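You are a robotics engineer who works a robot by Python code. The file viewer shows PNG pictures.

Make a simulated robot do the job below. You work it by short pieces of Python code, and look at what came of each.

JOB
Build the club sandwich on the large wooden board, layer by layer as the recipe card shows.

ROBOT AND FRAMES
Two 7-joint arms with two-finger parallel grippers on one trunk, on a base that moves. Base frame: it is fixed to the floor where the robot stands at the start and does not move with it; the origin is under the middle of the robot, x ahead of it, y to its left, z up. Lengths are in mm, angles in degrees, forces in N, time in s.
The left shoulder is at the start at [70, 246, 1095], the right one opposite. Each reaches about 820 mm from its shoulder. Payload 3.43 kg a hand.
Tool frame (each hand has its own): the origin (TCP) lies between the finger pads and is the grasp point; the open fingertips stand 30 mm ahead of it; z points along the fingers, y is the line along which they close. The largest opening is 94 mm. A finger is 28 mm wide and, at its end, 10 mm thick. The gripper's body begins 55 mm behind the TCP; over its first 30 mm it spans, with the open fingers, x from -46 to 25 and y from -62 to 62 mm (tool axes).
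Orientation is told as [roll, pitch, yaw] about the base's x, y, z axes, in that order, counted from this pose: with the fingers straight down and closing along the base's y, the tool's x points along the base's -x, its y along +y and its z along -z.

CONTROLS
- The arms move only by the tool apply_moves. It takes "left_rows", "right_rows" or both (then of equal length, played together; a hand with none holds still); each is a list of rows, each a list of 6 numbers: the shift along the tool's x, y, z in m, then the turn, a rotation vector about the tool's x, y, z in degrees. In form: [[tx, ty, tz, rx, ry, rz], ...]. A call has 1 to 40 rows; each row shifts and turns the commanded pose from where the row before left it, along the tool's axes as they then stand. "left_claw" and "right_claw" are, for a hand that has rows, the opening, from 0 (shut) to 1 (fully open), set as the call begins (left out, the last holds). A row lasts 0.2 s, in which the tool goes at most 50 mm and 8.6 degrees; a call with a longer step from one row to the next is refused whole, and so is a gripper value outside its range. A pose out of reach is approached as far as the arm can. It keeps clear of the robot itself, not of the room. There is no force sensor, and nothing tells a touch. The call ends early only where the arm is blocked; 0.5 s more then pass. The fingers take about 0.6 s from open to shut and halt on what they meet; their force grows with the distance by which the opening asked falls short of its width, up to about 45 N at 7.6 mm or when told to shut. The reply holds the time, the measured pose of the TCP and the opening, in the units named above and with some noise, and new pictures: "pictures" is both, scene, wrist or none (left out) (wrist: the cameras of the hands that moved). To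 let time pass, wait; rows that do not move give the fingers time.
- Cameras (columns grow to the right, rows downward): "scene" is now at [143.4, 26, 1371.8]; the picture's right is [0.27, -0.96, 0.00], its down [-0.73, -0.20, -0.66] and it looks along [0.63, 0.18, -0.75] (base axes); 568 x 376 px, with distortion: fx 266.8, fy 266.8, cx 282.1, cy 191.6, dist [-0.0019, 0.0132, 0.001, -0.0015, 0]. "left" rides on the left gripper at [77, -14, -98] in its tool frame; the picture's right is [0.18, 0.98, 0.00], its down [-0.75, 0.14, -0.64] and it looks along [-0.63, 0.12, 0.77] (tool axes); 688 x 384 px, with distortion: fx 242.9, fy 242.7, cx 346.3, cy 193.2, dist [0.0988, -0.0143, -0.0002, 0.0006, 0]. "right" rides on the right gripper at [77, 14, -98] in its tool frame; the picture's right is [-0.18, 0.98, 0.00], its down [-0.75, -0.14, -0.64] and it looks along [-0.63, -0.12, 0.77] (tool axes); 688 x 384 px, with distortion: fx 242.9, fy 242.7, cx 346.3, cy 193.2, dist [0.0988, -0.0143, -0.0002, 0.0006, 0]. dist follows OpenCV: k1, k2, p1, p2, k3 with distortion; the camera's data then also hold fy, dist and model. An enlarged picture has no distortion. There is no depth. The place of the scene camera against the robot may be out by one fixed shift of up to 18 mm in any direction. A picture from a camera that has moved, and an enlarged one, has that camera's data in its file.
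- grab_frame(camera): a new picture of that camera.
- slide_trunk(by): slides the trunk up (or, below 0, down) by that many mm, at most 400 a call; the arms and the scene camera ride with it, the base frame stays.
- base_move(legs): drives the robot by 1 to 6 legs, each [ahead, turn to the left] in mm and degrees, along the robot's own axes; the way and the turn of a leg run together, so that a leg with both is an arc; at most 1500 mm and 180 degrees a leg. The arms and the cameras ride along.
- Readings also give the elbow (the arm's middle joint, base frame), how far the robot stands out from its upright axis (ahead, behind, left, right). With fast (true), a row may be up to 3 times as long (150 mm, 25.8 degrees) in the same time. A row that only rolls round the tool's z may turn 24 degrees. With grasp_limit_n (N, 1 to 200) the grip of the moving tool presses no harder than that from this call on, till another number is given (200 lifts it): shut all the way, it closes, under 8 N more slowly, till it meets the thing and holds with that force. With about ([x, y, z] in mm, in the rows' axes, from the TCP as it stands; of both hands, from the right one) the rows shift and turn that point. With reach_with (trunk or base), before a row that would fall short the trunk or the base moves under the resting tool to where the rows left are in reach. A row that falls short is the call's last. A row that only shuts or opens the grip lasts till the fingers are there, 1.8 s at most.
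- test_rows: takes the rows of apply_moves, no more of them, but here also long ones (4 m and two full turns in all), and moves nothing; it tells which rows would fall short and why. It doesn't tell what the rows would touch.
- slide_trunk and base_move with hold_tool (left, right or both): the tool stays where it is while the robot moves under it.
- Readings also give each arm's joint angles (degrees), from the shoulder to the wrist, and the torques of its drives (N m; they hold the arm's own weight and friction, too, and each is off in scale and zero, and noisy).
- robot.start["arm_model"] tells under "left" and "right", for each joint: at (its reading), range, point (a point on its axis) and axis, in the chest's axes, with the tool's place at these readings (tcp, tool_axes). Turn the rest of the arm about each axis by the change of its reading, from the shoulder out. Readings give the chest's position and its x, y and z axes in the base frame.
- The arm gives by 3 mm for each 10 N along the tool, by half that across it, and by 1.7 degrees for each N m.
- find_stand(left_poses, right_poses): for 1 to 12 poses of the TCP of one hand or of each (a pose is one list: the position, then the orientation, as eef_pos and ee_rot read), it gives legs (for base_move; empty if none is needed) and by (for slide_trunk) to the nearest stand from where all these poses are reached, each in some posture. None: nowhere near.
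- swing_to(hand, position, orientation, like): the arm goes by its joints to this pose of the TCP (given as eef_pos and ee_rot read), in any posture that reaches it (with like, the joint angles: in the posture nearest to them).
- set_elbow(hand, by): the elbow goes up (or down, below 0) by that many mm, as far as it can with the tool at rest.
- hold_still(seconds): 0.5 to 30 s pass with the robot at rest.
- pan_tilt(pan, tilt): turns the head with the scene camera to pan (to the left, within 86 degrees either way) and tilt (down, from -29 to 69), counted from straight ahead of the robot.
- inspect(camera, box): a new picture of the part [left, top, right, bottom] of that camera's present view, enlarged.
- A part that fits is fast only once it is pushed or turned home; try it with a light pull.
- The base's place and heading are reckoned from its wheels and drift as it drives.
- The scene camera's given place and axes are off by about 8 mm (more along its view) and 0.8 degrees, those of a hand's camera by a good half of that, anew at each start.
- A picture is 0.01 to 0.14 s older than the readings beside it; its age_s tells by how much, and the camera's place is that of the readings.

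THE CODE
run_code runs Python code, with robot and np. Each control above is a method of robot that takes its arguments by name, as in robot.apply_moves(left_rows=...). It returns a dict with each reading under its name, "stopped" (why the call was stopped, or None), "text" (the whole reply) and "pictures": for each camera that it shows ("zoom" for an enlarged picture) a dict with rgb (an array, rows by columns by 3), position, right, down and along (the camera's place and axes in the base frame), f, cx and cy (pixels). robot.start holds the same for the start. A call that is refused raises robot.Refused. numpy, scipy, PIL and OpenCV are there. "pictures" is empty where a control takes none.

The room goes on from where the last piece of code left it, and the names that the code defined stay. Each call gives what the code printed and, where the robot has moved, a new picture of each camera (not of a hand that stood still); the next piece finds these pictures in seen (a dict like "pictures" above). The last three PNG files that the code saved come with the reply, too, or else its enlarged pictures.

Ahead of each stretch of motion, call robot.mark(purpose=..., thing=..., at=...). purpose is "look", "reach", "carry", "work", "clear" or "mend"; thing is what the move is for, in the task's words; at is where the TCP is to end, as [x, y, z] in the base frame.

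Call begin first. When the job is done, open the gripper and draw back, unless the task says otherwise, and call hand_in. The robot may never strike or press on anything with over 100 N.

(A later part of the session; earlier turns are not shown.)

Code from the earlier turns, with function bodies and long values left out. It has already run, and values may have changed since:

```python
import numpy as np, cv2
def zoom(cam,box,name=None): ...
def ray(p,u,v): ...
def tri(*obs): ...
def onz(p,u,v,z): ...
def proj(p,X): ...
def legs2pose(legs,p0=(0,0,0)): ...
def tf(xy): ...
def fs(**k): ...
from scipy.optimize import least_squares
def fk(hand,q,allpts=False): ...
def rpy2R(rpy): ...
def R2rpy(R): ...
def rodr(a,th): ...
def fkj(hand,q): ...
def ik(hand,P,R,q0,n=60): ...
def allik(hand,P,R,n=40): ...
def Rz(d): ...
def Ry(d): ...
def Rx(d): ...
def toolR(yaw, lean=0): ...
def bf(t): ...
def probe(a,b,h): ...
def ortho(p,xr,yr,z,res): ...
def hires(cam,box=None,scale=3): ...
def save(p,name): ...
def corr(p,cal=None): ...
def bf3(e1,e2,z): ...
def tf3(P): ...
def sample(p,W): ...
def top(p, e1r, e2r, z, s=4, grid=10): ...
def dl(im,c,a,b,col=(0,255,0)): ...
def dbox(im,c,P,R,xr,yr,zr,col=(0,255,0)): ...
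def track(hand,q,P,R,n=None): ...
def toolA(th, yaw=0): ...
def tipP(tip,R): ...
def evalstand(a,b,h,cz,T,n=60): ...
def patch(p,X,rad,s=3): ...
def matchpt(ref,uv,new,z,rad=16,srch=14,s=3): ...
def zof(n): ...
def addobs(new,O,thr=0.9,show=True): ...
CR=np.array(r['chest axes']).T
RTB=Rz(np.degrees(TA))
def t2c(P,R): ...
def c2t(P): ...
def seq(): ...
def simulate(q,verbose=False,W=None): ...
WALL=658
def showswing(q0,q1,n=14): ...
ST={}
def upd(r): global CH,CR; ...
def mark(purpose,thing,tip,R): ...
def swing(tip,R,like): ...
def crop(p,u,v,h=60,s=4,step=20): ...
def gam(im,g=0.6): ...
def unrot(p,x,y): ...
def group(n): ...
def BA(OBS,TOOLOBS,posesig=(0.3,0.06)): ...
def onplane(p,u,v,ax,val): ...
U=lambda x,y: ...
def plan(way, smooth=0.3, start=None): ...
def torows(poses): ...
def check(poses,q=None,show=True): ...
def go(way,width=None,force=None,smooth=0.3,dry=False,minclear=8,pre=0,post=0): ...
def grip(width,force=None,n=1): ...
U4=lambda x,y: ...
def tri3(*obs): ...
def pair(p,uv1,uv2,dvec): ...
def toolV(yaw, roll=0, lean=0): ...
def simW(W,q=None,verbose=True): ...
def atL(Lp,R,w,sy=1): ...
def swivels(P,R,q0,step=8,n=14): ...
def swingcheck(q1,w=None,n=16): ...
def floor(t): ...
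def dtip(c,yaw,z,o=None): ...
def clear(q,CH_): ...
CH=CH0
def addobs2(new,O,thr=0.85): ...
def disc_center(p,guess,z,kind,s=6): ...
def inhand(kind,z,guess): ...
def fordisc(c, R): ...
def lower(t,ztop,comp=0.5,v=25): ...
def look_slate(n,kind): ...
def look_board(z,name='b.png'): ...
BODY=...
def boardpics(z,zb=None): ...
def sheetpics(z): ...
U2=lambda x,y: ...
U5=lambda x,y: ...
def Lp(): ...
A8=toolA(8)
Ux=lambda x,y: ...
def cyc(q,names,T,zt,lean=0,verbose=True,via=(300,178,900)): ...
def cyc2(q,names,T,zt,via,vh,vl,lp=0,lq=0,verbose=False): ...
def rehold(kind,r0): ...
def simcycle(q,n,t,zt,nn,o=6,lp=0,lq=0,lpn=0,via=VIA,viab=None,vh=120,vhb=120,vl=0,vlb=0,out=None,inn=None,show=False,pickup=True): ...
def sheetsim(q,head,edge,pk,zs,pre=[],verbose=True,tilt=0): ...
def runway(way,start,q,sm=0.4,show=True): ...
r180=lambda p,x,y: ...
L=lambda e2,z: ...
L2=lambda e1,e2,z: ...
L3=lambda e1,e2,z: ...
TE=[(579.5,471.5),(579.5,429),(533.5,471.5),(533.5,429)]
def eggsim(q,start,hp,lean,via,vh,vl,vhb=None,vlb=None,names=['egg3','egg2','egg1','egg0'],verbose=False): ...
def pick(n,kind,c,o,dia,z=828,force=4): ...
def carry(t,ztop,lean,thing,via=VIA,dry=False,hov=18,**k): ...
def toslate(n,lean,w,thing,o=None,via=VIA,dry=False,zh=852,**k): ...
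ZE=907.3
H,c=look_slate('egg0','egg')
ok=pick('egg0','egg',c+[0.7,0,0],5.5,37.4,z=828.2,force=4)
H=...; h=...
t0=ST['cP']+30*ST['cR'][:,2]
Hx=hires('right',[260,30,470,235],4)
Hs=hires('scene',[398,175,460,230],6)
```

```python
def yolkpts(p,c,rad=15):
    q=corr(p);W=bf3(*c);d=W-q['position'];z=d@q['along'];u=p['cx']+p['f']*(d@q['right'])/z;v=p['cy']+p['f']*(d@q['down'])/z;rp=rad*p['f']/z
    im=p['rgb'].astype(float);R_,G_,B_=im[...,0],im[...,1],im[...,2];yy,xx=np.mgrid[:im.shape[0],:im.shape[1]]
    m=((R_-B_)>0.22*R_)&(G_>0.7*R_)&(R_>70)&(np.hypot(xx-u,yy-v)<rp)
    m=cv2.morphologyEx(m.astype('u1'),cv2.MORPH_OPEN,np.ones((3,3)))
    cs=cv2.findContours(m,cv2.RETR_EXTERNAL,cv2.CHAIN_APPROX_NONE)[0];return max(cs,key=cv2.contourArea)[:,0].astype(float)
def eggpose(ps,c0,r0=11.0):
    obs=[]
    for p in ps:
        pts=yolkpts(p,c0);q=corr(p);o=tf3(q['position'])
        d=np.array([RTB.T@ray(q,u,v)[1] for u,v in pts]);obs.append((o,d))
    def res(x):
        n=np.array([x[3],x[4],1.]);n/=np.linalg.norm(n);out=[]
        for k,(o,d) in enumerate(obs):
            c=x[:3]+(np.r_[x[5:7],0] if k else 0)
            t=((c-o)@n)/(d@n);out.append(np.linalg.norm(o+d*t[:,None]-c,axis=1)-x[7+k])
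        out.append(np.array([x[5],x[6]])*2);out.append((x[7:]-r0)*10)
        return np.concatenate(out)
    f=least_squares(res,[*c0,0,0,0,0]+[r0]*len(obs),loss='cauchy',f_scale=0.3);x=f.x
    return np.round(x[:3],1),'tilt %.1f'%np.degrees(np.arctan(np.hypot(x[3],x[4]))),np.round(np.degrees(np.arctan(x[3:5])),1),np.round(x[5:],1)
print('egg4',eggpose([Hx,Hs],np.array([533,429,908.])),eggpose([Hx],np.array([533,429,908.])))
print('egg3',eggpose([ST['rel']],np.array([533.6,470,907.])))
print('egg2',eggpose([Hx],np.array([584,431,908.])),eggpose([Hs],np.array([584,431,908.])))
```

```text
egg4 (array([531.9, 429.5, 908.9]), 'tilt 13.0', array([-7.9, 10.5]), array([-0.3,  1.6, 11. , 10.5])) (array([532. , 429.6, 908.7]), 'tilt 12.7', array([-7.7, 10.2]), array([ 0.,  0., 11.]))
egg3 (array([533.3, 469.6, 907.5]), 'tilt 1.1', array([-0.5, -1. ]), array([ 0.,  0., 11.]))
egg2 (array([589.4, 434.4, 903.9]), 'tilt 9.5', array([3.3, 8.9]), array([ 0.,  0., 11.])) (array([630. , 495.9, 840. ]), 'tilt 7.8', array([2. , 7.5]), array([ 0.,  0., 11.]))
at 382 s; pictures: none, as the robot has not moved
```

```python
STACK=913
print(np.round(np.array(BODY)).tolist(),WALL)
t0=ST['cP']+30*ST['cR'][:,2]
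for th in (85,75):
    Rd=toolA(th);U=lambda e1,z,R=Rd:atL((e1,117,z),R,45,-1)
    print(th,'U',U(580,846.5),'low finger',U(580,846.5)+22.5*Rd[:,1])
    st,q,w=runway([(t0+[0,0,26],ST['cR'],80),((515,380,932),toolV(52),150),((530,200,895),Rd,190),(U(578,872),Rd,90)],(ST['cP'],ST['cR']),ST['q'],.45)
    st,q,w=runway([(U(580,846.5),Rd,40),(U(535,846.5),Rd,40),(U(533,862),Rd,40)],st,q)
    A15=toolA(15)
    st,q,w=runway([(atL((490,117,850),toolA(60),40),toolA(60),100),(atL((490,117,840),toolA(30),40),toolA(30),100),(atL((495,117,834),A15,40),A15,100)],st,q)
    st,q,w=runway([(atL((523,117,833),A15,40),A15,40)],st,q)
    st,q,w=runway([((535,119,905),toolA(10),90),((555,124,962),A8,110),((585,250,1030),A8,150),((595,450,1035),A8,150)],st,q)
    st,q,w=runway([((595,450,1005),A8,60),((568,452,993),toolA(11),60),((541,452,972),toolA(17),60),((514,452,941),toolA(25),60),(atL((474,448,937),toolA(68),40),toolA(68),70)],st,q)
```

```text
[[-27.0, -50.0, -55.0], [-27.0, -50.0, -97.0], [-27.0, 0.0, -55.0], [-27.0, 0.0, -97.0], [-27.0, 50.0, -55.0], [-27.0, 50.0, -97.0], [0.0, -50.0, -55.0], [0.0, -50.0, -97.0], [0.0, 0.0, -55.0], [0.0, 0.0, -97.0], [0.0, 50.0, -55.0], [0.0, 50.0, -97.0], [25.0, -50.0, -55.0], [25.0, -50.0, -97.0], [25.0, 0.0, -55.0], [25.0, 0.0, -97.0], [25.0, 50.0, -55.0], [25.0, 50.0, -97.0], [-46.0, -36.0, -60.0], [-46.0, -36.0, -97.0], [-46.0, 36.0, -60.0], [-46.0, 36.0, -97.0], [70.0, -10.0, -90.0], [70.0, -10.0, -135.0], [70.0, 40.0, -90.0], [70.0, 40.0, -135.0], [110.0, -10.0, -90.0], [110.0, -10.0, -135.0], [110.0, 40.0, -90.0], [110.0, 40.0, -135.0]] 658
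85 U [557.6 117.  844.5] low finger [535.2 117.  842.6]
sim: 16 rows, card 239 wall 60 joint margin 8 err 0.3 lowest body 950 [142  38 -56 136 -51  15  16] el [ 469.  160. 1415.]
sim: 13 rows, card 270 wall 59 joint margin 5 err 0.1 lowest body 925 [133  32 -44 139 -41  19  15] el [ 422.  179. 1402.]
sim: 12 rows, card 90 wall 108 joint margin 1 err 27.8 lowest body 827 [ 87 -22 -18 110 -19 -55 102] el [ 152.   88. 1216.]
sim: 6 rows, card 90 wall 199 joint margin 1 err 0.0 lowest body 826 [ 85 -21 -21 111 -22 -50 102] el [ 158.   93. 1205.]
sim: 20 rows, card 86 wall 140 joint margin 1 err 0.3 lowest body 830 [ 98  12 -39  66 -25 -79  64] el [ 292.  201. 1274.]
sim: 19 rows, card 86 wall 140 joint margin 35 err 0.1 lowest body 936 [125  34 -20  75 -18 -55  36] el [ 405.  196. 1370.]
75 U [558.3 117.  840.7] low finger [536.5 117.  834.9]
sim: 16 rows, card 238 wall 72 joint margin 6 err 0.3 lowest body 935 [119  20 -43 138 -45  26  28] el [ 345.  194. 1367.]
sim: 13 rows, card 194 wall 74 joint margin 5 err 0.1 lowest body 910 [117  13 -35 139 -37  24  30] el [ 304.  186. 1361.]
sim: 10 rows, card 90 wall 124 joint margin 1 err 22.0 lowest body 827 [ 87 -22 -18 110 -19 -55 102] el [ 152.   88. 1216.]
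sim: 6 rows, card 90 wall 199 joint margin 1 err 0.0 lowest body 826 [ 85 -21 -21 111 -22 -50 102] el [ 158.   93. 1205.]
sim: 20 rows, card 86 wall 140 joint margin 1 err 0.3 lowest body 830 [ 98  12 -39  66 -25 -79  64] el [ 292.  201. 1274.]
sim: 19 rows, card 86 wall 140 joint margin 35 err 0.1 lowest body 936 [125  34 -20  75 -18 -55  36] el [ 405.  196. 1370.]
at 382 s; pictures: none, as the robot has not moved
```

```python
def dragsim(th,w=45,show=False):
    Rd=toolA(th);U=lambda e1,z:atL((e1,117,z),Rd,w,-1)
    st,q,w1=runway([(t0+[0,0,26],ST['cR'],80),((515,380,932),toolV(52),150),((530,200,895),Rd,190),(U(578,872),Rd,90)],(ST['cP'],ST['cR']),ST['q'],.45,show)
    st,q,w2=runway([(U(578,846.5),Rd,40),(U(533,846.5),Rd,40)],st,q,.3,show)
    return st,q,U
A15=toolA(15);pre=atL((497,117,835),A15,40)
for th in (85,75):
    st,q,U=dragsim(th);print(th,np.round(q))
    for e2m in (117,150,190):
      for zm in (870,900):
        for yaw in (-12,0,12):
            s2,q2,w=runway([(U(531,860),toolA(th),50),((515,e2m,zm),toolA(50,yaw),120),((500,(e2m+117)/2,865),toolA(25,yaw/2),120),(pre,A15,80)],st,q,.4,False)
            if w[3]<3: print('  ',e2m,zm,yaw,np.round(w,1),np.round(q2))
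    S=swivels(tipP(pre,A15),A15,np.array([87,1,-10,109,-40,-73,124.]))
print(np.round(np.array(S)).astype(int))
```

```text
85 [128.  34. -41. 137. -40.  21.  14.]
75 [113.  13. -33. 137. -35.  26.  30.]
   190 870 -12 [ 62.2 120.8   1.    2.2 828. ] [ 87. -22. -19. 110. -19. -54. 102.]
   190 900 -12 [ 64.6 120.8   1.    2.1 828. ] [ 87. -22. -19. 110. -19. -54. 102.]
[[  89  -17  -15  110  -25  -58  108]
 [  91   -9  -10  110  -33  -64  116]
 [  92   -1   -5  110  -40  -71  123]
 [  92    8    0  110  -45  -80  130]
 [  92   17    5  110  -49  -90  136]
 [  90   26   11  110  -52 -100  142]
 [  88   34   17  110  -53 -110  148]
 [  84   42   24  110  -54 -120  153]
 [  80   48   31  110  -53 -131  159]
 [  74   53   39  110  -51 -140  164]]
at 382 s; pictures: none, as the robot has not moved
```

```python
def floor(t):
    if 490<t[0]<628 and 390<t[1]<515: return STACK
    if 455<t[0]<650 and 325<t[1]<592: return 848
    if 505<t[0]<680 and 55<t[1]<180: return 849
    if 240<t[0]<408: return 834
    return 821
def swingpath(q0,q1,w,n=10):
    out=[]
    for s in np.linspace(0,1,n+1):
        q=q0+(q1-q0)*s;p,R,pts,_=fkj('right',q);Rt=RTB.T@CR@R;tc=c2t(p);c=clear(q,CH)
        tips=np.array([tc+Rt@[x,y,30] for x in(-14,14) for y in(-w/2-8,w/2+8)]+[tc+Rt@b for b in BODY])
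        print(np.round(tc+30*Rt[:,2]),'pitch %.0f'%np.degrees(np.arcsin(-Rt[2,2])),'card,wall',np.round(c[:2]),'over %.0f'%min(t[2]-floor(t) for t in tips))
for th in (85,):
    st,q,U=dragsim(th)
    st,q,w=runway([(U(531,872),toolA(th),60)],st,q)
    for Lz in (862,):
        pre=atL((490,117,Lz),toolA(18),40)
        q1,e,_=ik('right',*t2c(tipP(pre,toolA(18)),toolA(18)),np.array([92,-1,-5,110,-40,-71,123.]),100);print(np.round(q),np.round(q1),e)
        swingpath(q,q1,45)
        runway([(atL((500,117,834),A15,40),A15,60),(atL((523,117,833),A15,40),A15,40)],(tipP(pre,toolA(18)),toolA(18)),q1)
```

```text
sim: 5 rows, card 267 wall 105 joint margin 4 err 0.1 lowest body 927 [136  31 -46 140 -42  18  16] el [ 421.  172. 1413.]
[136.  31. -46. 140. -42.  18.  16.] [ 99.  -1.  -5. 117. -42. -68. 123.] 0.00807856185815662
[509. 117. 870.] pitch 85 card,wall [274. 107.] over 24
[513. 111. 868.] pitch 79 card,wall [256. 108.] over 22
[518. 106. 867.] pitch 72 card,wall [235. 110.] over 23
[524. 101. 868.] pitch 64 card,wall [213. 114.] over 27
[529.  99. 870.] pitch 57 card,wall [189. 120.] over 31
[532.  99. 874.] pitch 49 card,wall [165. 129.] over 3
[533. 101. 877.] pitch 42 card,wall [141. 142.] over 3
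[530. 104. 881.] pitch 35 card,wall [118. 158.] over 4
[524. 109. 883.] pitch 28 card,wall [ 96. 178.] over 5
[512. 113. 883.] pitch 23 card,wall [ 81. 201.] over 33
[496. 117. 881.] pitch 18 card,wall [ 74. 227.] over 26
sim: 8 rows, card 68 wall 199 joint margin 22 err 0.1 lowest body 826 [ 90   1  -8 111 -44 -68 124] el [ 228.  167. 1229.]
at 382 s; pictures: none, as the robot has not moved
```

```python
Rd=toolA(85);U=lambda e1,z,e2=118:atL((e1,e2,z),Rd,45,-1)
t0=ST['cP']+30*ST['cR'][:,2]
mark('reach','top slice of bread',U(583,846.5),Rd)
r=go([(t0+[0,0,28],ST['cR'],80),((518,380,935),toolV(52),150),((535,200,895),Rd,190),(U(582,868),Rd,90)],smooth=0.45)
Hb=hires('right',[170,0,520,235],3);save(np.rot90(Hb['rgb'],2).copy(),'a.png');save(top(Hb,(490,690),(40,200),848.5,4),'b.png');save(top(Hb,(490,690),(40,200),835.5,4),'c.png')
```

```text
sim: 16 rows, card 241 wall 56 joint margin 9 err 0.3 lowest body 946 [142  40 -56 135 -51  15  16] el [ 473.  161. 1411.]
t 385.3 stopped None tip [559.6 116.9 864.7] w 44.8 q [142  40 -57 135 -50  14  14] el [ 477.  160. 1409.] err [-0.1 -1.1 -1.3] [-0.0, -0.2, -0.2]
at 385 s; pictures: scene, right, a.png, b.png, c.png
```

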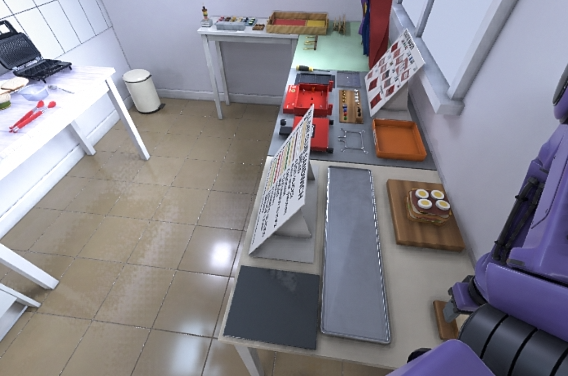

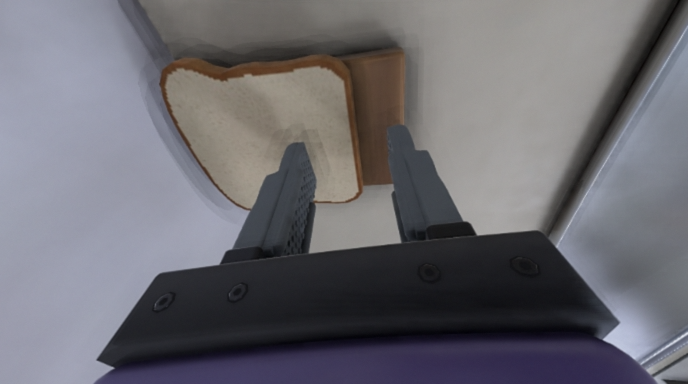

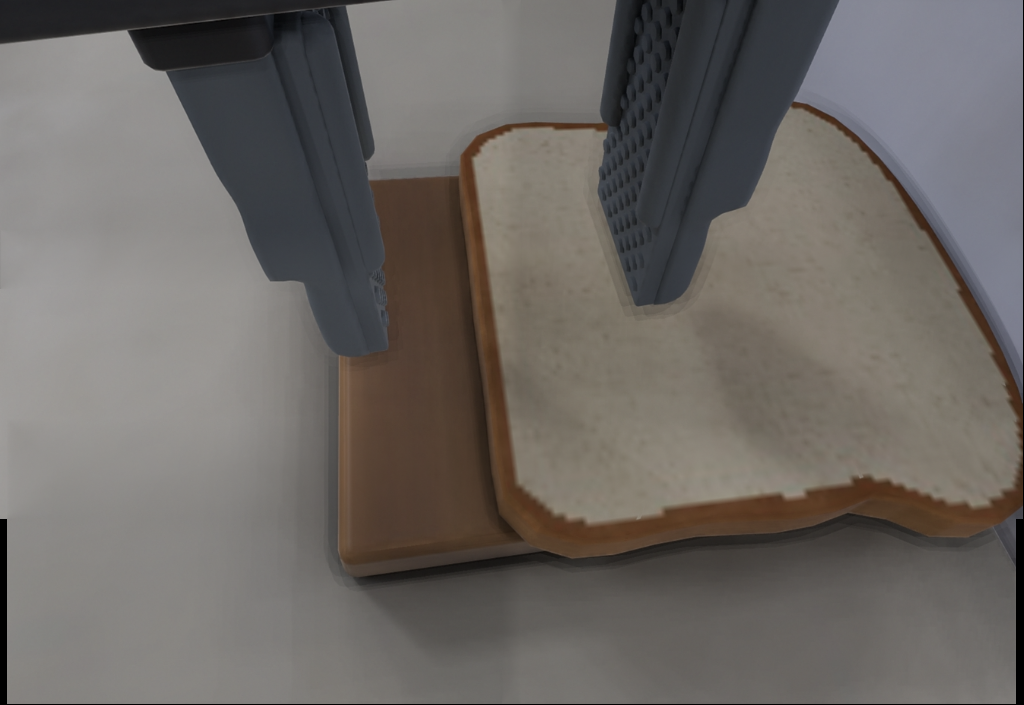

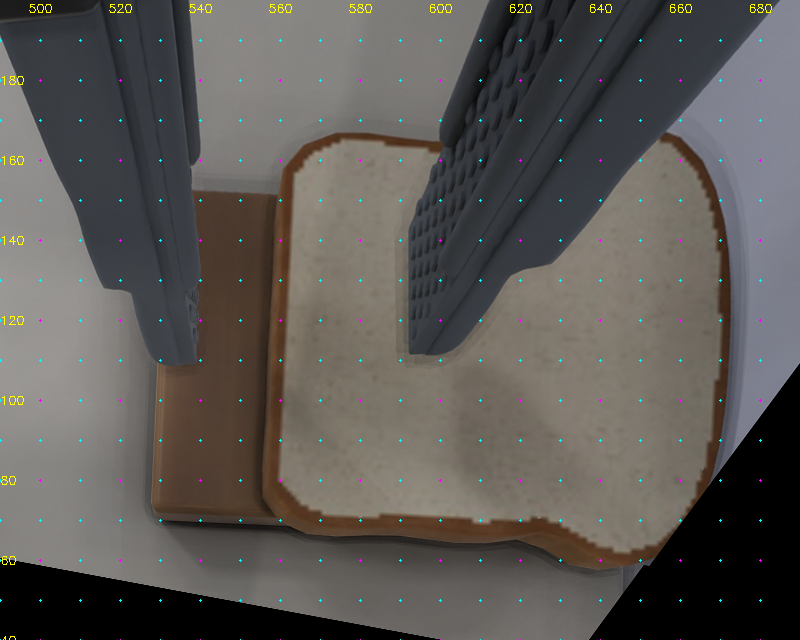

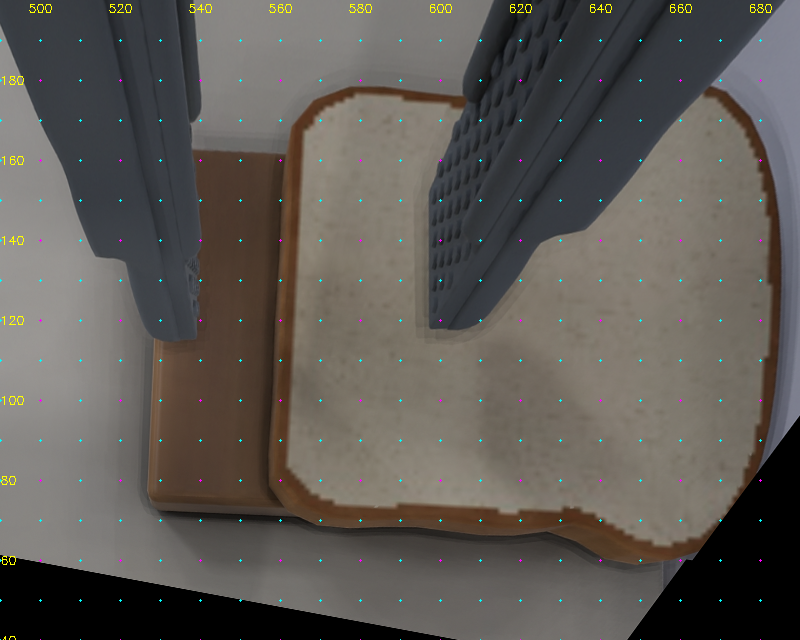

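```python
Es=hires('scene',[398,175,460,230],6);save(cv2.resize(Es['rgb'],None,fx=2,fy=2,interpolation=cv2.INTER_CUBIC),'c.png')
for c0 in [(533,429,908),(584,431,908),(533.5,470,907),(580,472,907)]:
    p=dict(Es);q_=corr(Es);pts=yolkpts(Es,np.array(c0,float));(u,v),(a,b),an=cv2.fitEllipse(pts.astype('f4'));print(c0,np.round(onplane(Es,u,v,2,c0[2]),1),eggpose([Es],np.array(c0,float),10.5)[1:3])
mark('work','top slice of bread',U(536,846.5),Rd)
go([(U(584,852),Rd,45),(U(584,846.8),Rd,20),(U(566,846.8),Rd,30)],smooth=0.2)
Hb=hires('right',[170,0,520,235],3);save(np.rot90(Hb['rgb'],2).copy(),'a.png');save(top(Hb,(490,690),(40,200),835.5,4),'b.png')
```

```text
(533, 429, 908) [532.5 430.8 908. ] ('tilt 12.5', array([-7. , 10.4]))
(584, 431, 908) [585.6 433.2 908. ] ('tilt 90.0', array([-90., -90.]))
(533.5, 470, 907) [532.7 468.9 907. ] ('tilt 0.8', array([-0.6, -0.5]))
(580, 472, 907) [578.9 471.6 907. ] ('tilt 0.1', array([-0.1, -0.1]))
sim: 8 rows, card 299 wall 54 joint margin 10 err 0.1 lowest body 925 [133  39 -49 134 -45  19  12] el [ 457.  180. 1387.]
t 387.3 stopped None tip [545.  117.8 843.3] w 45.1 q [133  40 -49 134 -45  19  12] el [ 458.  183. 1387.] err [ 1.3 -0.2 -1.5] [-0.0, -0.2, -0.2]
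at 387 s; pictures: scene, right, c.png, a.png, b.png
```

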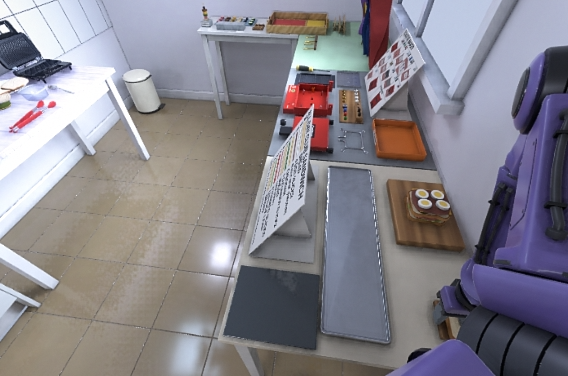

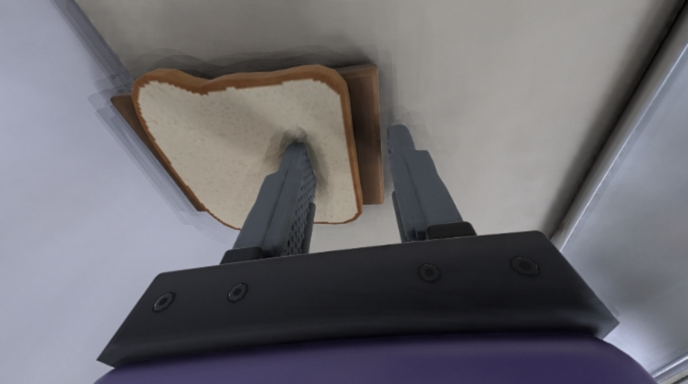

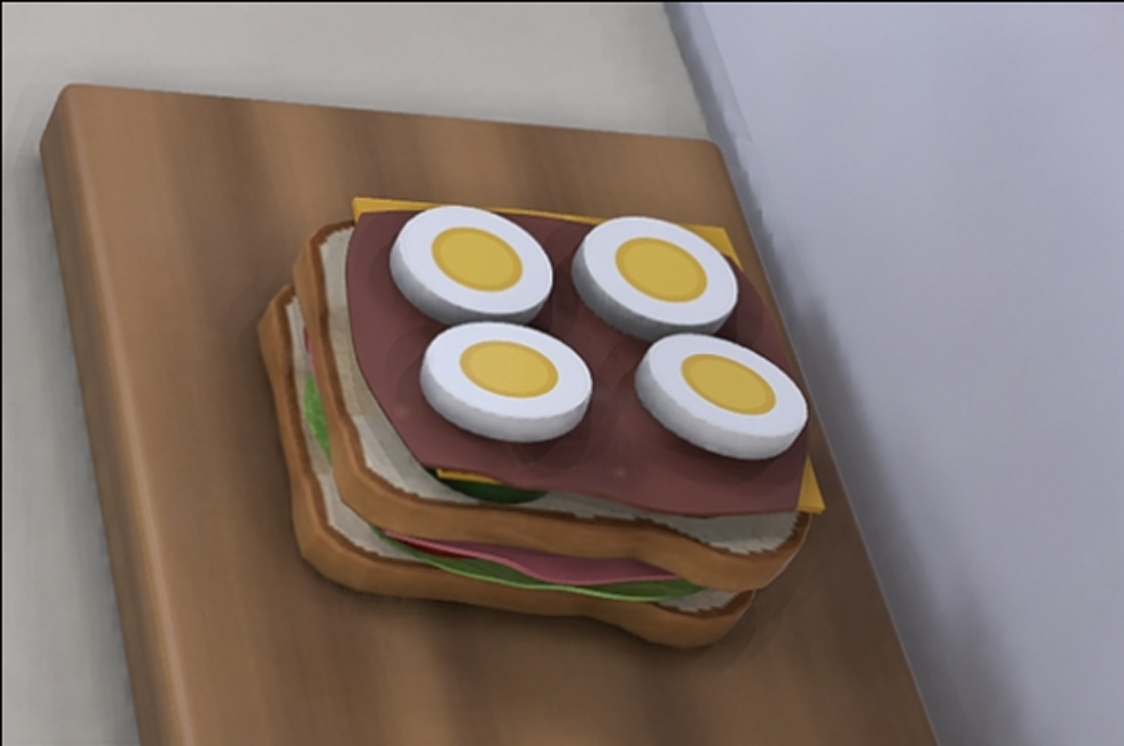

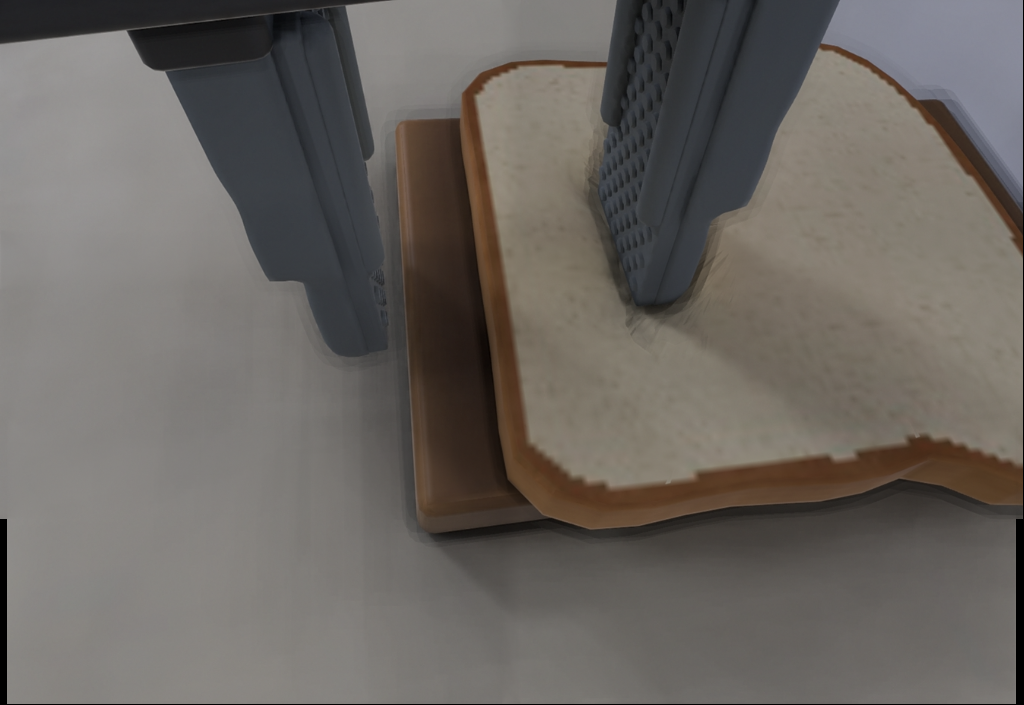

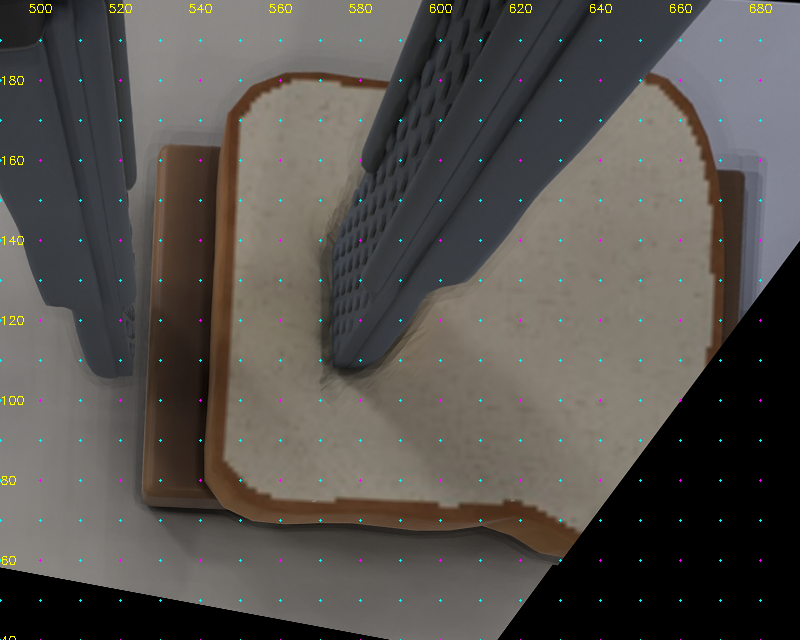

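```python
go([(U(562,847.4),Rd,25),(U(532.5,847.4),Rd,35),(U(532.5,847.4)+[0,0,0.01],Rd,0.05),(U(532.5,858),Rd,50),(U(528,884),Rd,80)],smooth=0.2)
Hb=hires('right',[150,0,500,235],3);save(np.rot90(Hb['rgb'],2).copy(),'a.png');save(top(Hb,(470,670),(40,200),848.5,4),'b.png');save(top(Hb,(470,670),(40,200),835.5,4),'c.png')
```

```text
sim: 10 rows, card 267 wall 74 joint margin 2 err 0.2 lowest body 926 [140  30 -47 142 -40  15  15] el [ 424.  161. 1428.]
t 389.8 stopped None tip [507.4 118.  881.5] w 44.8 q [140  30 -48 142 -40  15  15] el [ 425.  162. 1427.] err [ 1.8  0.  -0.5] [-0.1, -0.1, -0.3]
at 390 s; pictures: scene, right, a.png, b.png, c.png
```

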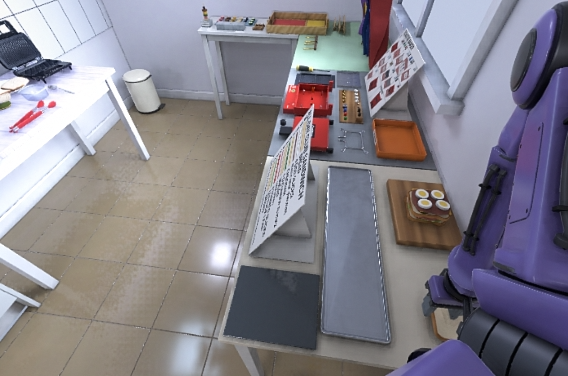

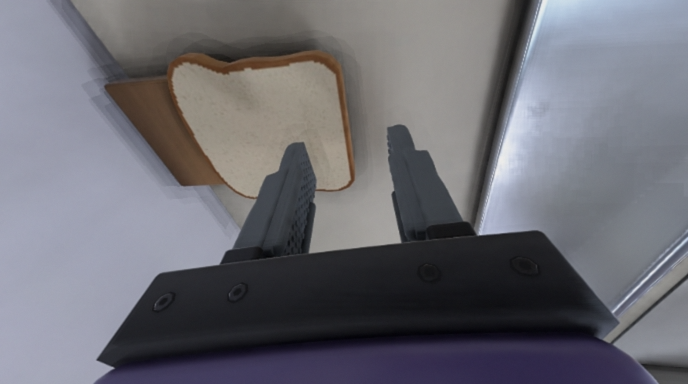

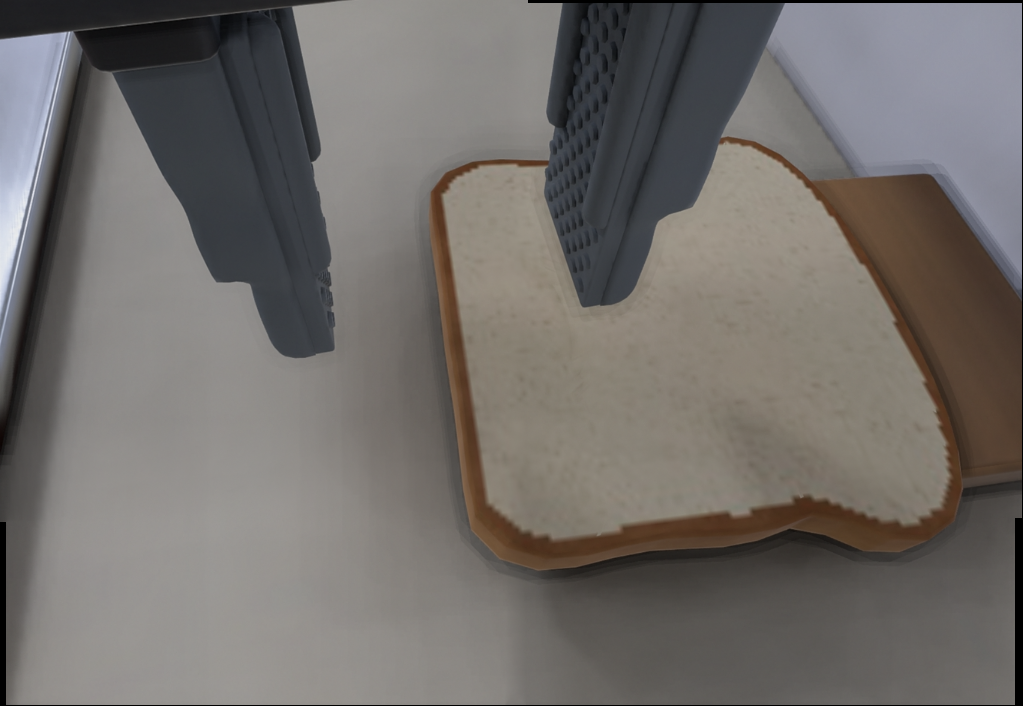

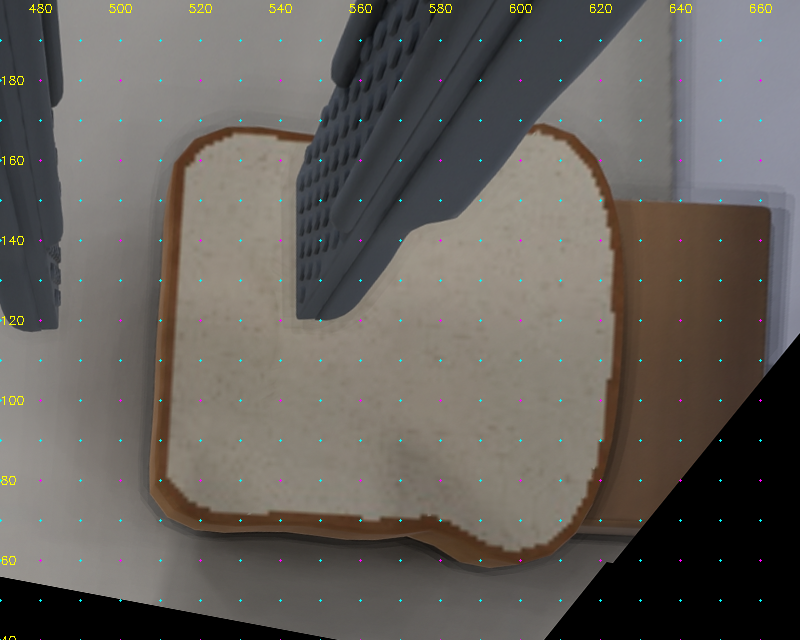

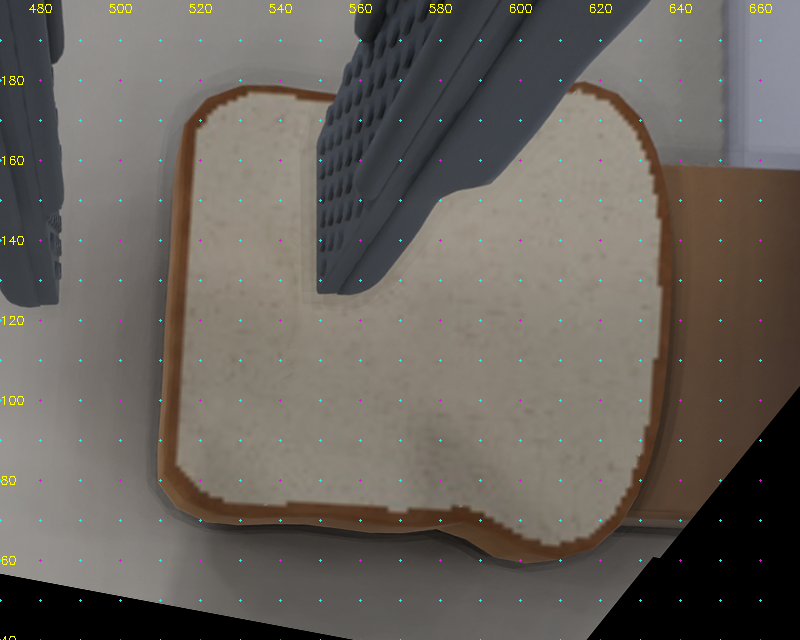

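```python
A18=toolA(18,-2.7);A22=toolA(22,-2.7)
pre=atL((486,121,862),A22,52)
q1,e,_=ik('right',*t2c(tipP(pre,A22),A22),np.array([95,0,-5,114,-40,-70,123.]),100);print(np.round(q1),e)
swingpath(ST['q'],q1,45)
st,q,w=runway([(atL((497,120.7,834.5),A18,52),A18,60),(atL((524.5,119.3,832.7),A18,52),A18,30)],(tipP(pre,A22),A22),q1)
st,q,w=runway([((540,119,905),toolA(12,-2),90),((558,122,965),A8,110),((585,250,1030),A8,150),((595,450,1035),A8,150)],st,q)
```

```text
[104.   3.  -5. 120. -44. -65. 121.] 0.023659303828014545
[507. 118. 882.] pitch 85 card,wall [274. 108.] over 35
[510. 113. 879.] pitch 80 card,wall [259. 110.] over 34
[515. 108. 878.] pitch 73 card,wall [241. 113.] over 34
[519. 104. 879.] pitch 66 card,wall [220. 117.] over 37
[523. 102. 880.] pitch 59 card,wall [198. 122.] over 42
[526. 101. 883.] pitch 51 card,wall [174. 131.] over 41
[527. 103. 885.] pitch 45 card,wall [150. 143.] over 13
[525. 106. 888.] pitch 38 card,wall [127. 158.] over 13
[520. 111. 889.] pitch 32 card,wall [107. 176.] over 12
[510. 116. 888.] pitch 27 card,wall [ 90. 197.] over 39
[496. 121. 886.] pitch 22 card,wall [ 77. 221.] over 37
sim: 10 rows, card 69 wall 190 joint margin 25 err 0.1 lowest body 836 [ 94   4  -8 113 -46 -65 122] el [ 240.  176. 1247.]
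sim: 20 rows, card 77 wall 140 joint margin 17 err 0.2 lowest body 840 [105  23 -24  66 -41 -90  75] el [ 338.  211. 1298.]
at 390 s; pictures: none, as the robot has not moved
```

```python
mark('reach','top slice of bread',atL((524.5,119.3,832.7),A18,52),A18)
swing(pre,A22,q1)
go([(atL((496,120.7,836),A18,52),A18,60),(atL((503,120.4,833.3),A18,52),A18,30)],width=52,smooth=0.25)
print('Lp',Lp())
Hb=hires('right',[280,40,520,300],3);save(Hb,'h.png')
```

```text
t 392.1 stopped None tip [496.  122.1 887.3] w 44.8 q [104   5  -5 120 -46 -67 122] el [ 243.  178. 1298.] err [0.2 1.7 1.2] [0.09, -0.1, -0.3]
sim: 5 rows, card 69 wall 211 joint margin 25 err 0.1 lowest body 837 [ 95   5  -5 112 -44 -69 123] el [ 241.  178. 1253.]
t 393.5 stopped None tip [510.4 120.9 857.7] w 51.8 q [ 95   4  -6 112 -44 -68 122] el [ 242.  176. 1251.] err [-0.6  1.  -0.2] [-0.09, 0.3, -0.2]
Lp [502.3 121.2 833.1]
at 393 s; pictures: scene, right, h.png
```

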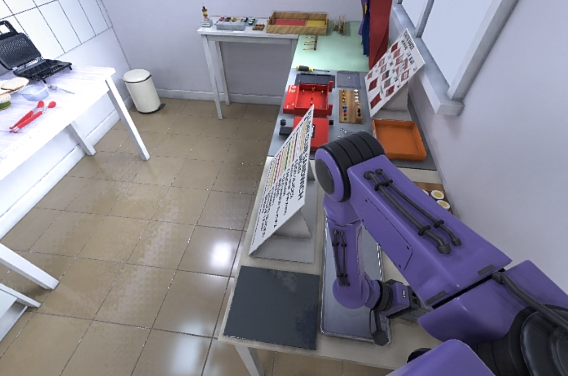

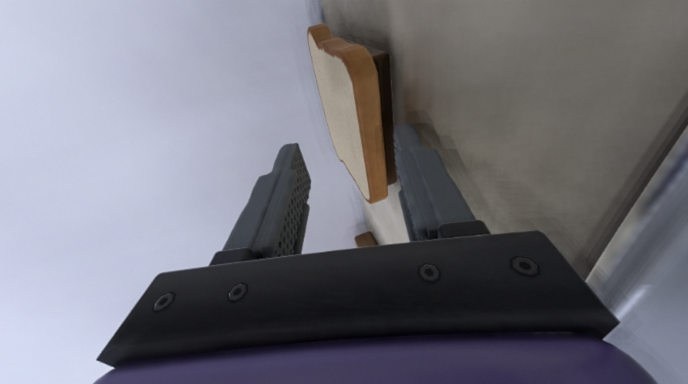

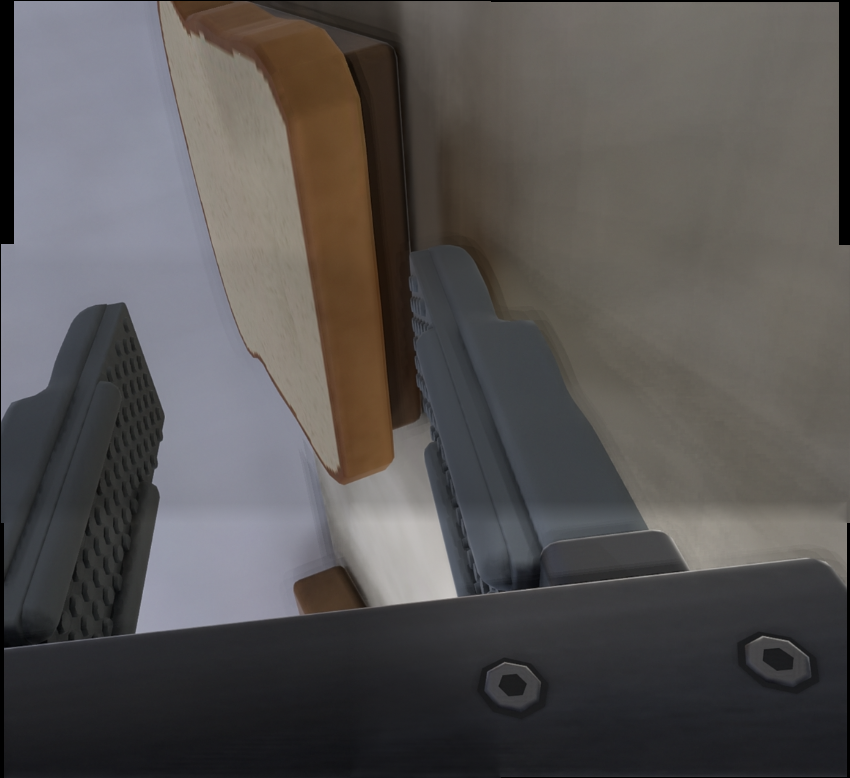

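```python
for uv in [(362,110),(377,260),(393,450)]:
    p=onplane(Hb,*uv,0,511);e1=511.5+(p[1]-119.5)*0.047;print('under edge',np.round(onplane(Hb,*uv,0,e1),1))
for uv in [(287,130),(313,280),(340,470)]:
    p=onplane(Hb,*uv,0,511);e1=512+(p[1]-119.5)*0.047;print('top edge',np.round(onplane(Hb,*uv,0,e1),1))
print('pad corner',np.round(onplane(Hb,411,255,0,501.6),1),np.round(onplane(Hb,411,255,1,107.2),1))
for uv in [(398,50),(407,200),(420,415)]: print('board foot',np.round(onplane(Hb,*uv,2,820.5),1))
```

```text
under edge [509.8  82.4 834.8]
under edge [511.  109.7 834.7]
under edge [513.2 156.8 835.4]
top edge [510.3  82.3 848.1]
top edge [511.5 109.8 847.8]
top edge [513.7 157.5 848.6]
pad corner [501.6 106.5 831.9] [503.1 107.2 831.3]
board foot [524.9  77.7 820.5]
board foot [526.6 105.9 820.5]
board foot [530.1 162.6 820.5]
at 393 s; pictures: none, as the robot has not moved
```

```python
go([(atL((524.3,119.0,833.0),A18,52),A18,30)],smooth=0.25)
print('Lp',Lp())
Hb=hires('right',[280,40,520,300],3);save(Hb,'h.png')
for uv in []: pass
```

```text
sim: 5 rows, card 71 wall 190 joint margin 27 err 0.0 lowest body 836 [ 94   5  -8 113 -47 -66 123] el [ 244.  180. 1248.]
t 394.8 stopped None tip [530.4 118.9 858.1] w 51.8 q [ 95   6  -8 115 -48 -66 123] el [ 245.  182. 1250.] err [-1.9  0.4  0.5] [-0.09, 0.3, -0.2]
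Lp [522.2 119.3 833.5]
at 395 s; pictures: scene, right, h.png
```

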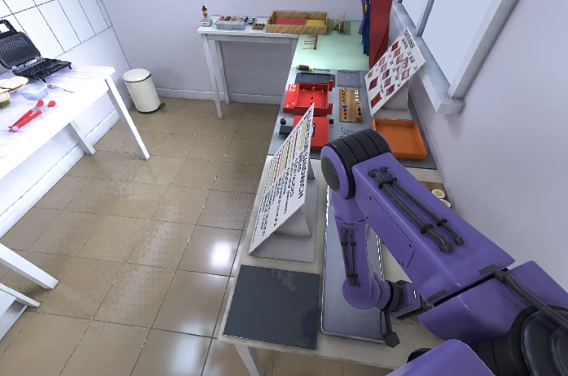

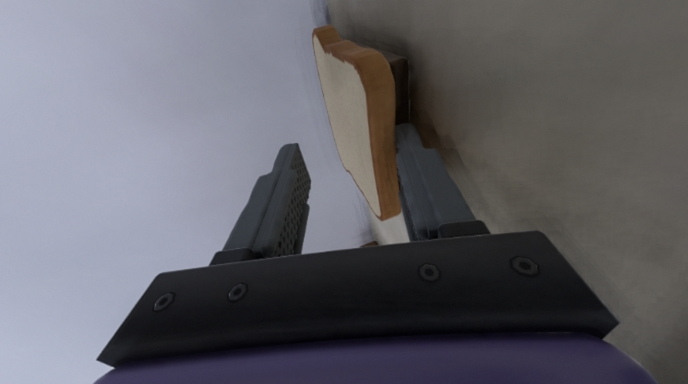

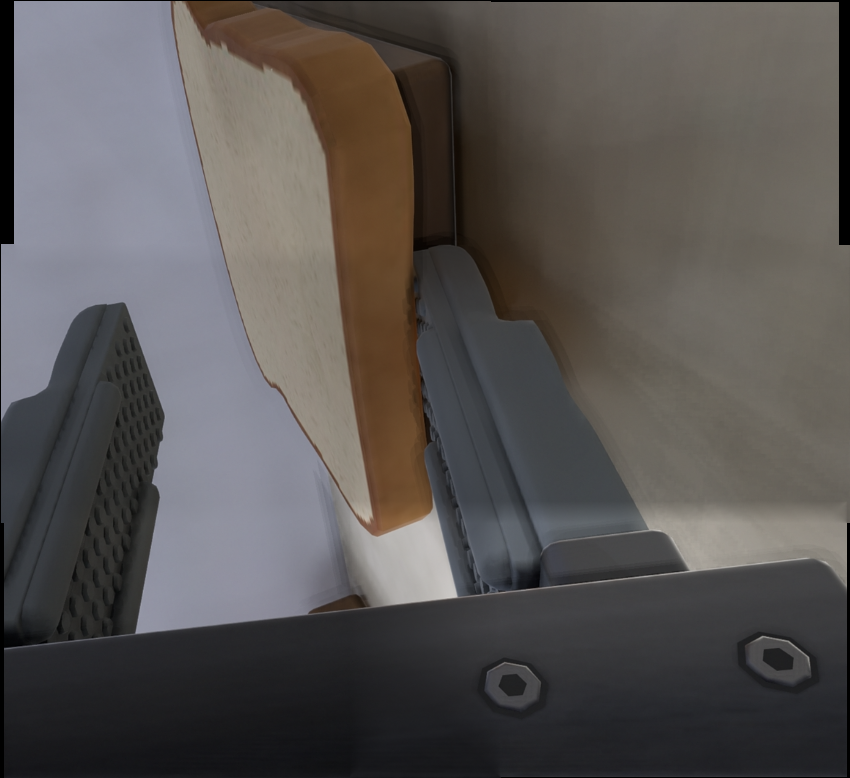

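```python
grip(5.5,force=14,n=4)
Hb=hires('right',[280,40,520,300],3);save(Hb,'h.png')
```

```text
t 398.8 stopped None tip [530.  119.2 858.4] w 6.0 q [ 95   6  -8 114 -47 -66 123] el [ 246.  180. 1250.] err [-2.3  0.7  0.8] [-0.09, 0.2, -0.2]
at 399 s; pictures: scene, right, h.png
```

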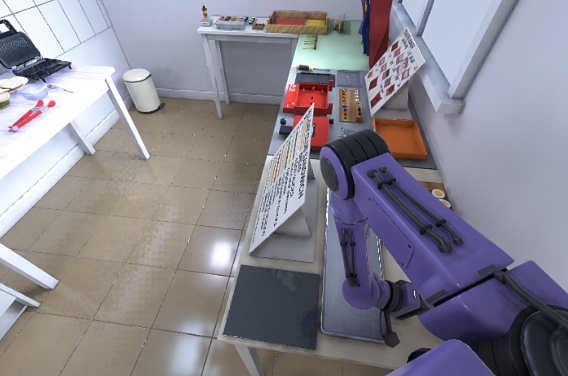

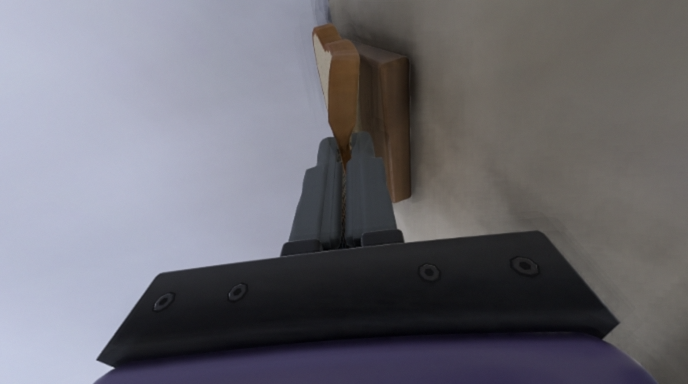

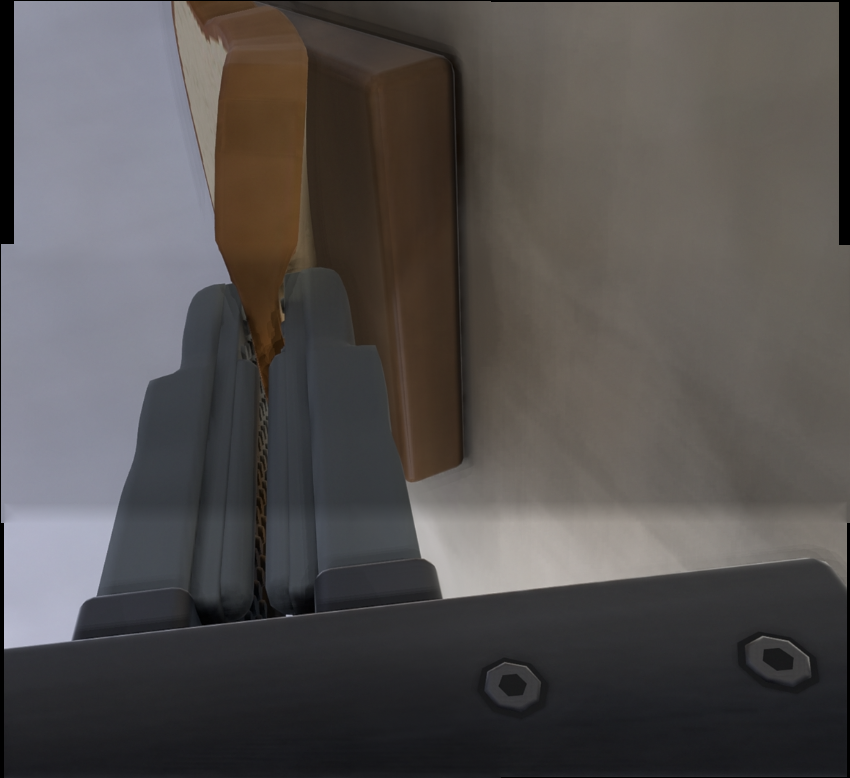

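```python
mark('carry','top slice of bread',(514,451,940),toolA(25))
go([((540,119,903),toolA(13,-2),90),((560,122,958),toolA(8,-1),110),((568,140,982),A8,110)])
Hb=hires('right',[280,0,688,330],3);save(Hb,'h.png')
```

```text
sim: 9 rows, card 78 wall 167 joint margin 15 err 0.2 lowest body 841 [111   2 -17 129 -48 -72 120] el [ 241.  167. 1329.]
t 401.1 stopped None tip [566.1 138.9 982.4] w 5.8 q [111   2 -16 129 -47 -72 121] el [ 240.  166. 1331.] err [-1.9 -1.   0.4] [0.1, -0.0, -0.2]
at 401 s; pictures: scene, right, h.png
```

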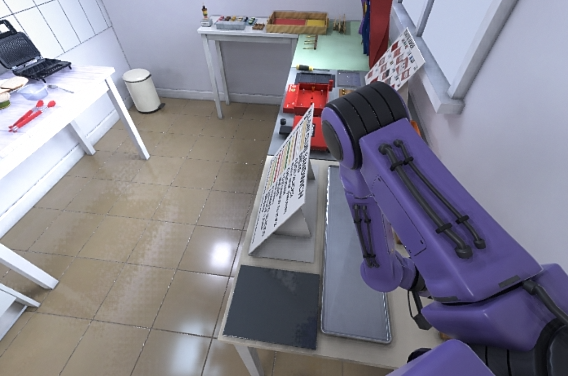

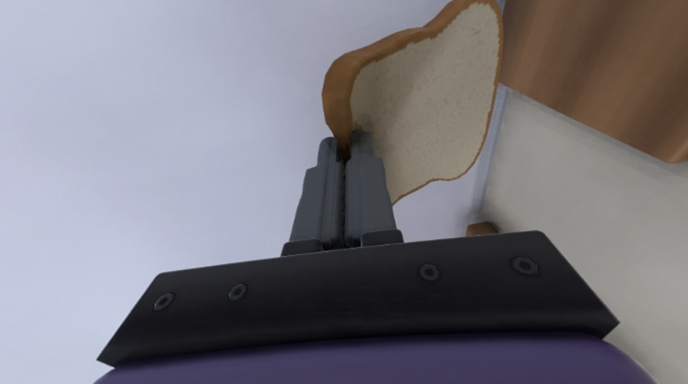

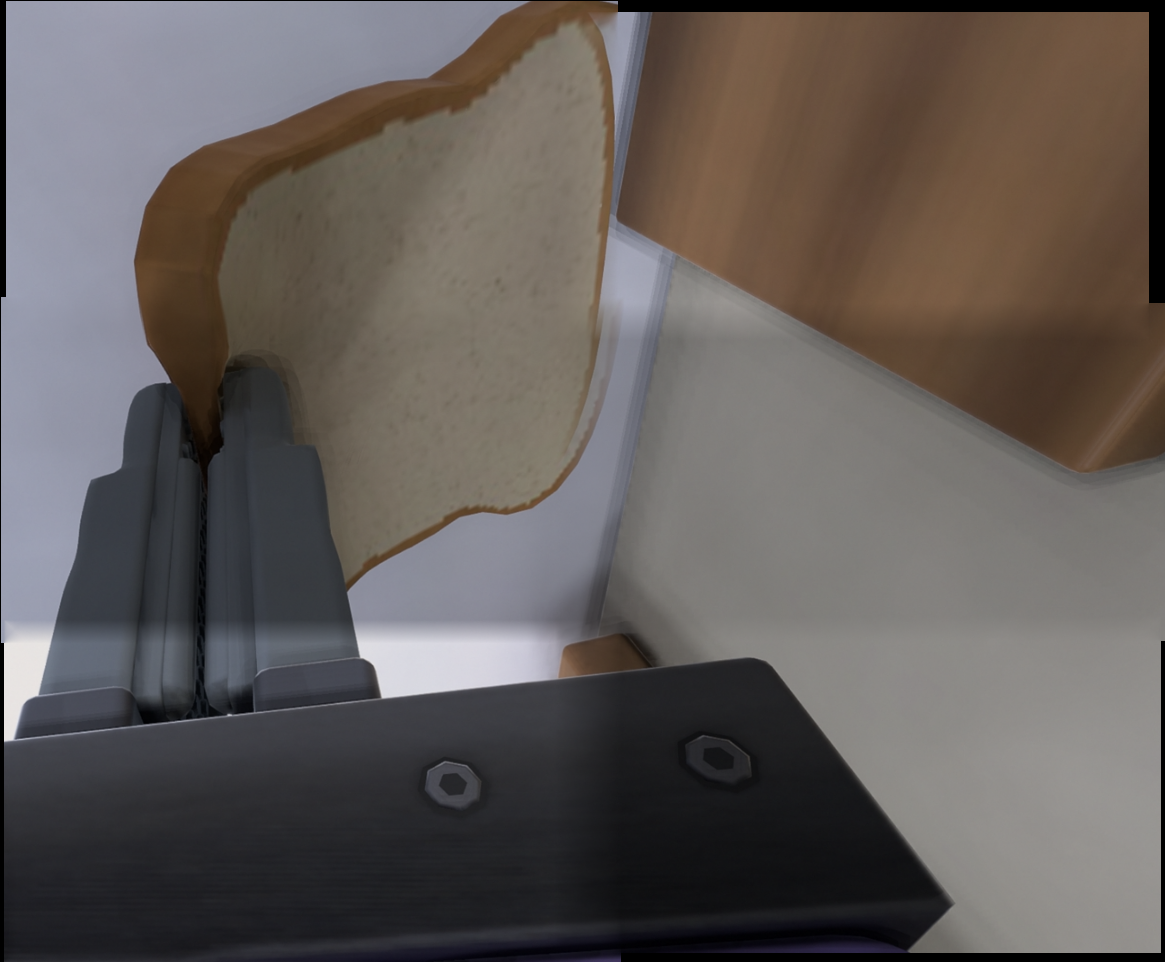

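```python
go([((586,250,1030),A8,150),((595,451,1030),A8,150)],smooth=0.5,post=2)
B3h=hires('right',[280,0,688,330],3);save(B3h,'h.png')
```

```text
sim: 14 rows, card 113 wall 140 joint margin 15 err 0.3 lowest body 947 [105  24 -22  66 -42 -91  75] el [ 342.  212. 1294.]
t 406.0 stopped None tip [ 593.4  450.1 1031.7] w 5.8 q [105  23 -23  66 -41 -91  75] el [ 338.  210. 1295.] err [-1.6 -0.8  1.7] [0.1, -0.0, -0.1]
at 406 s; pictures: scene, right, h.png
```

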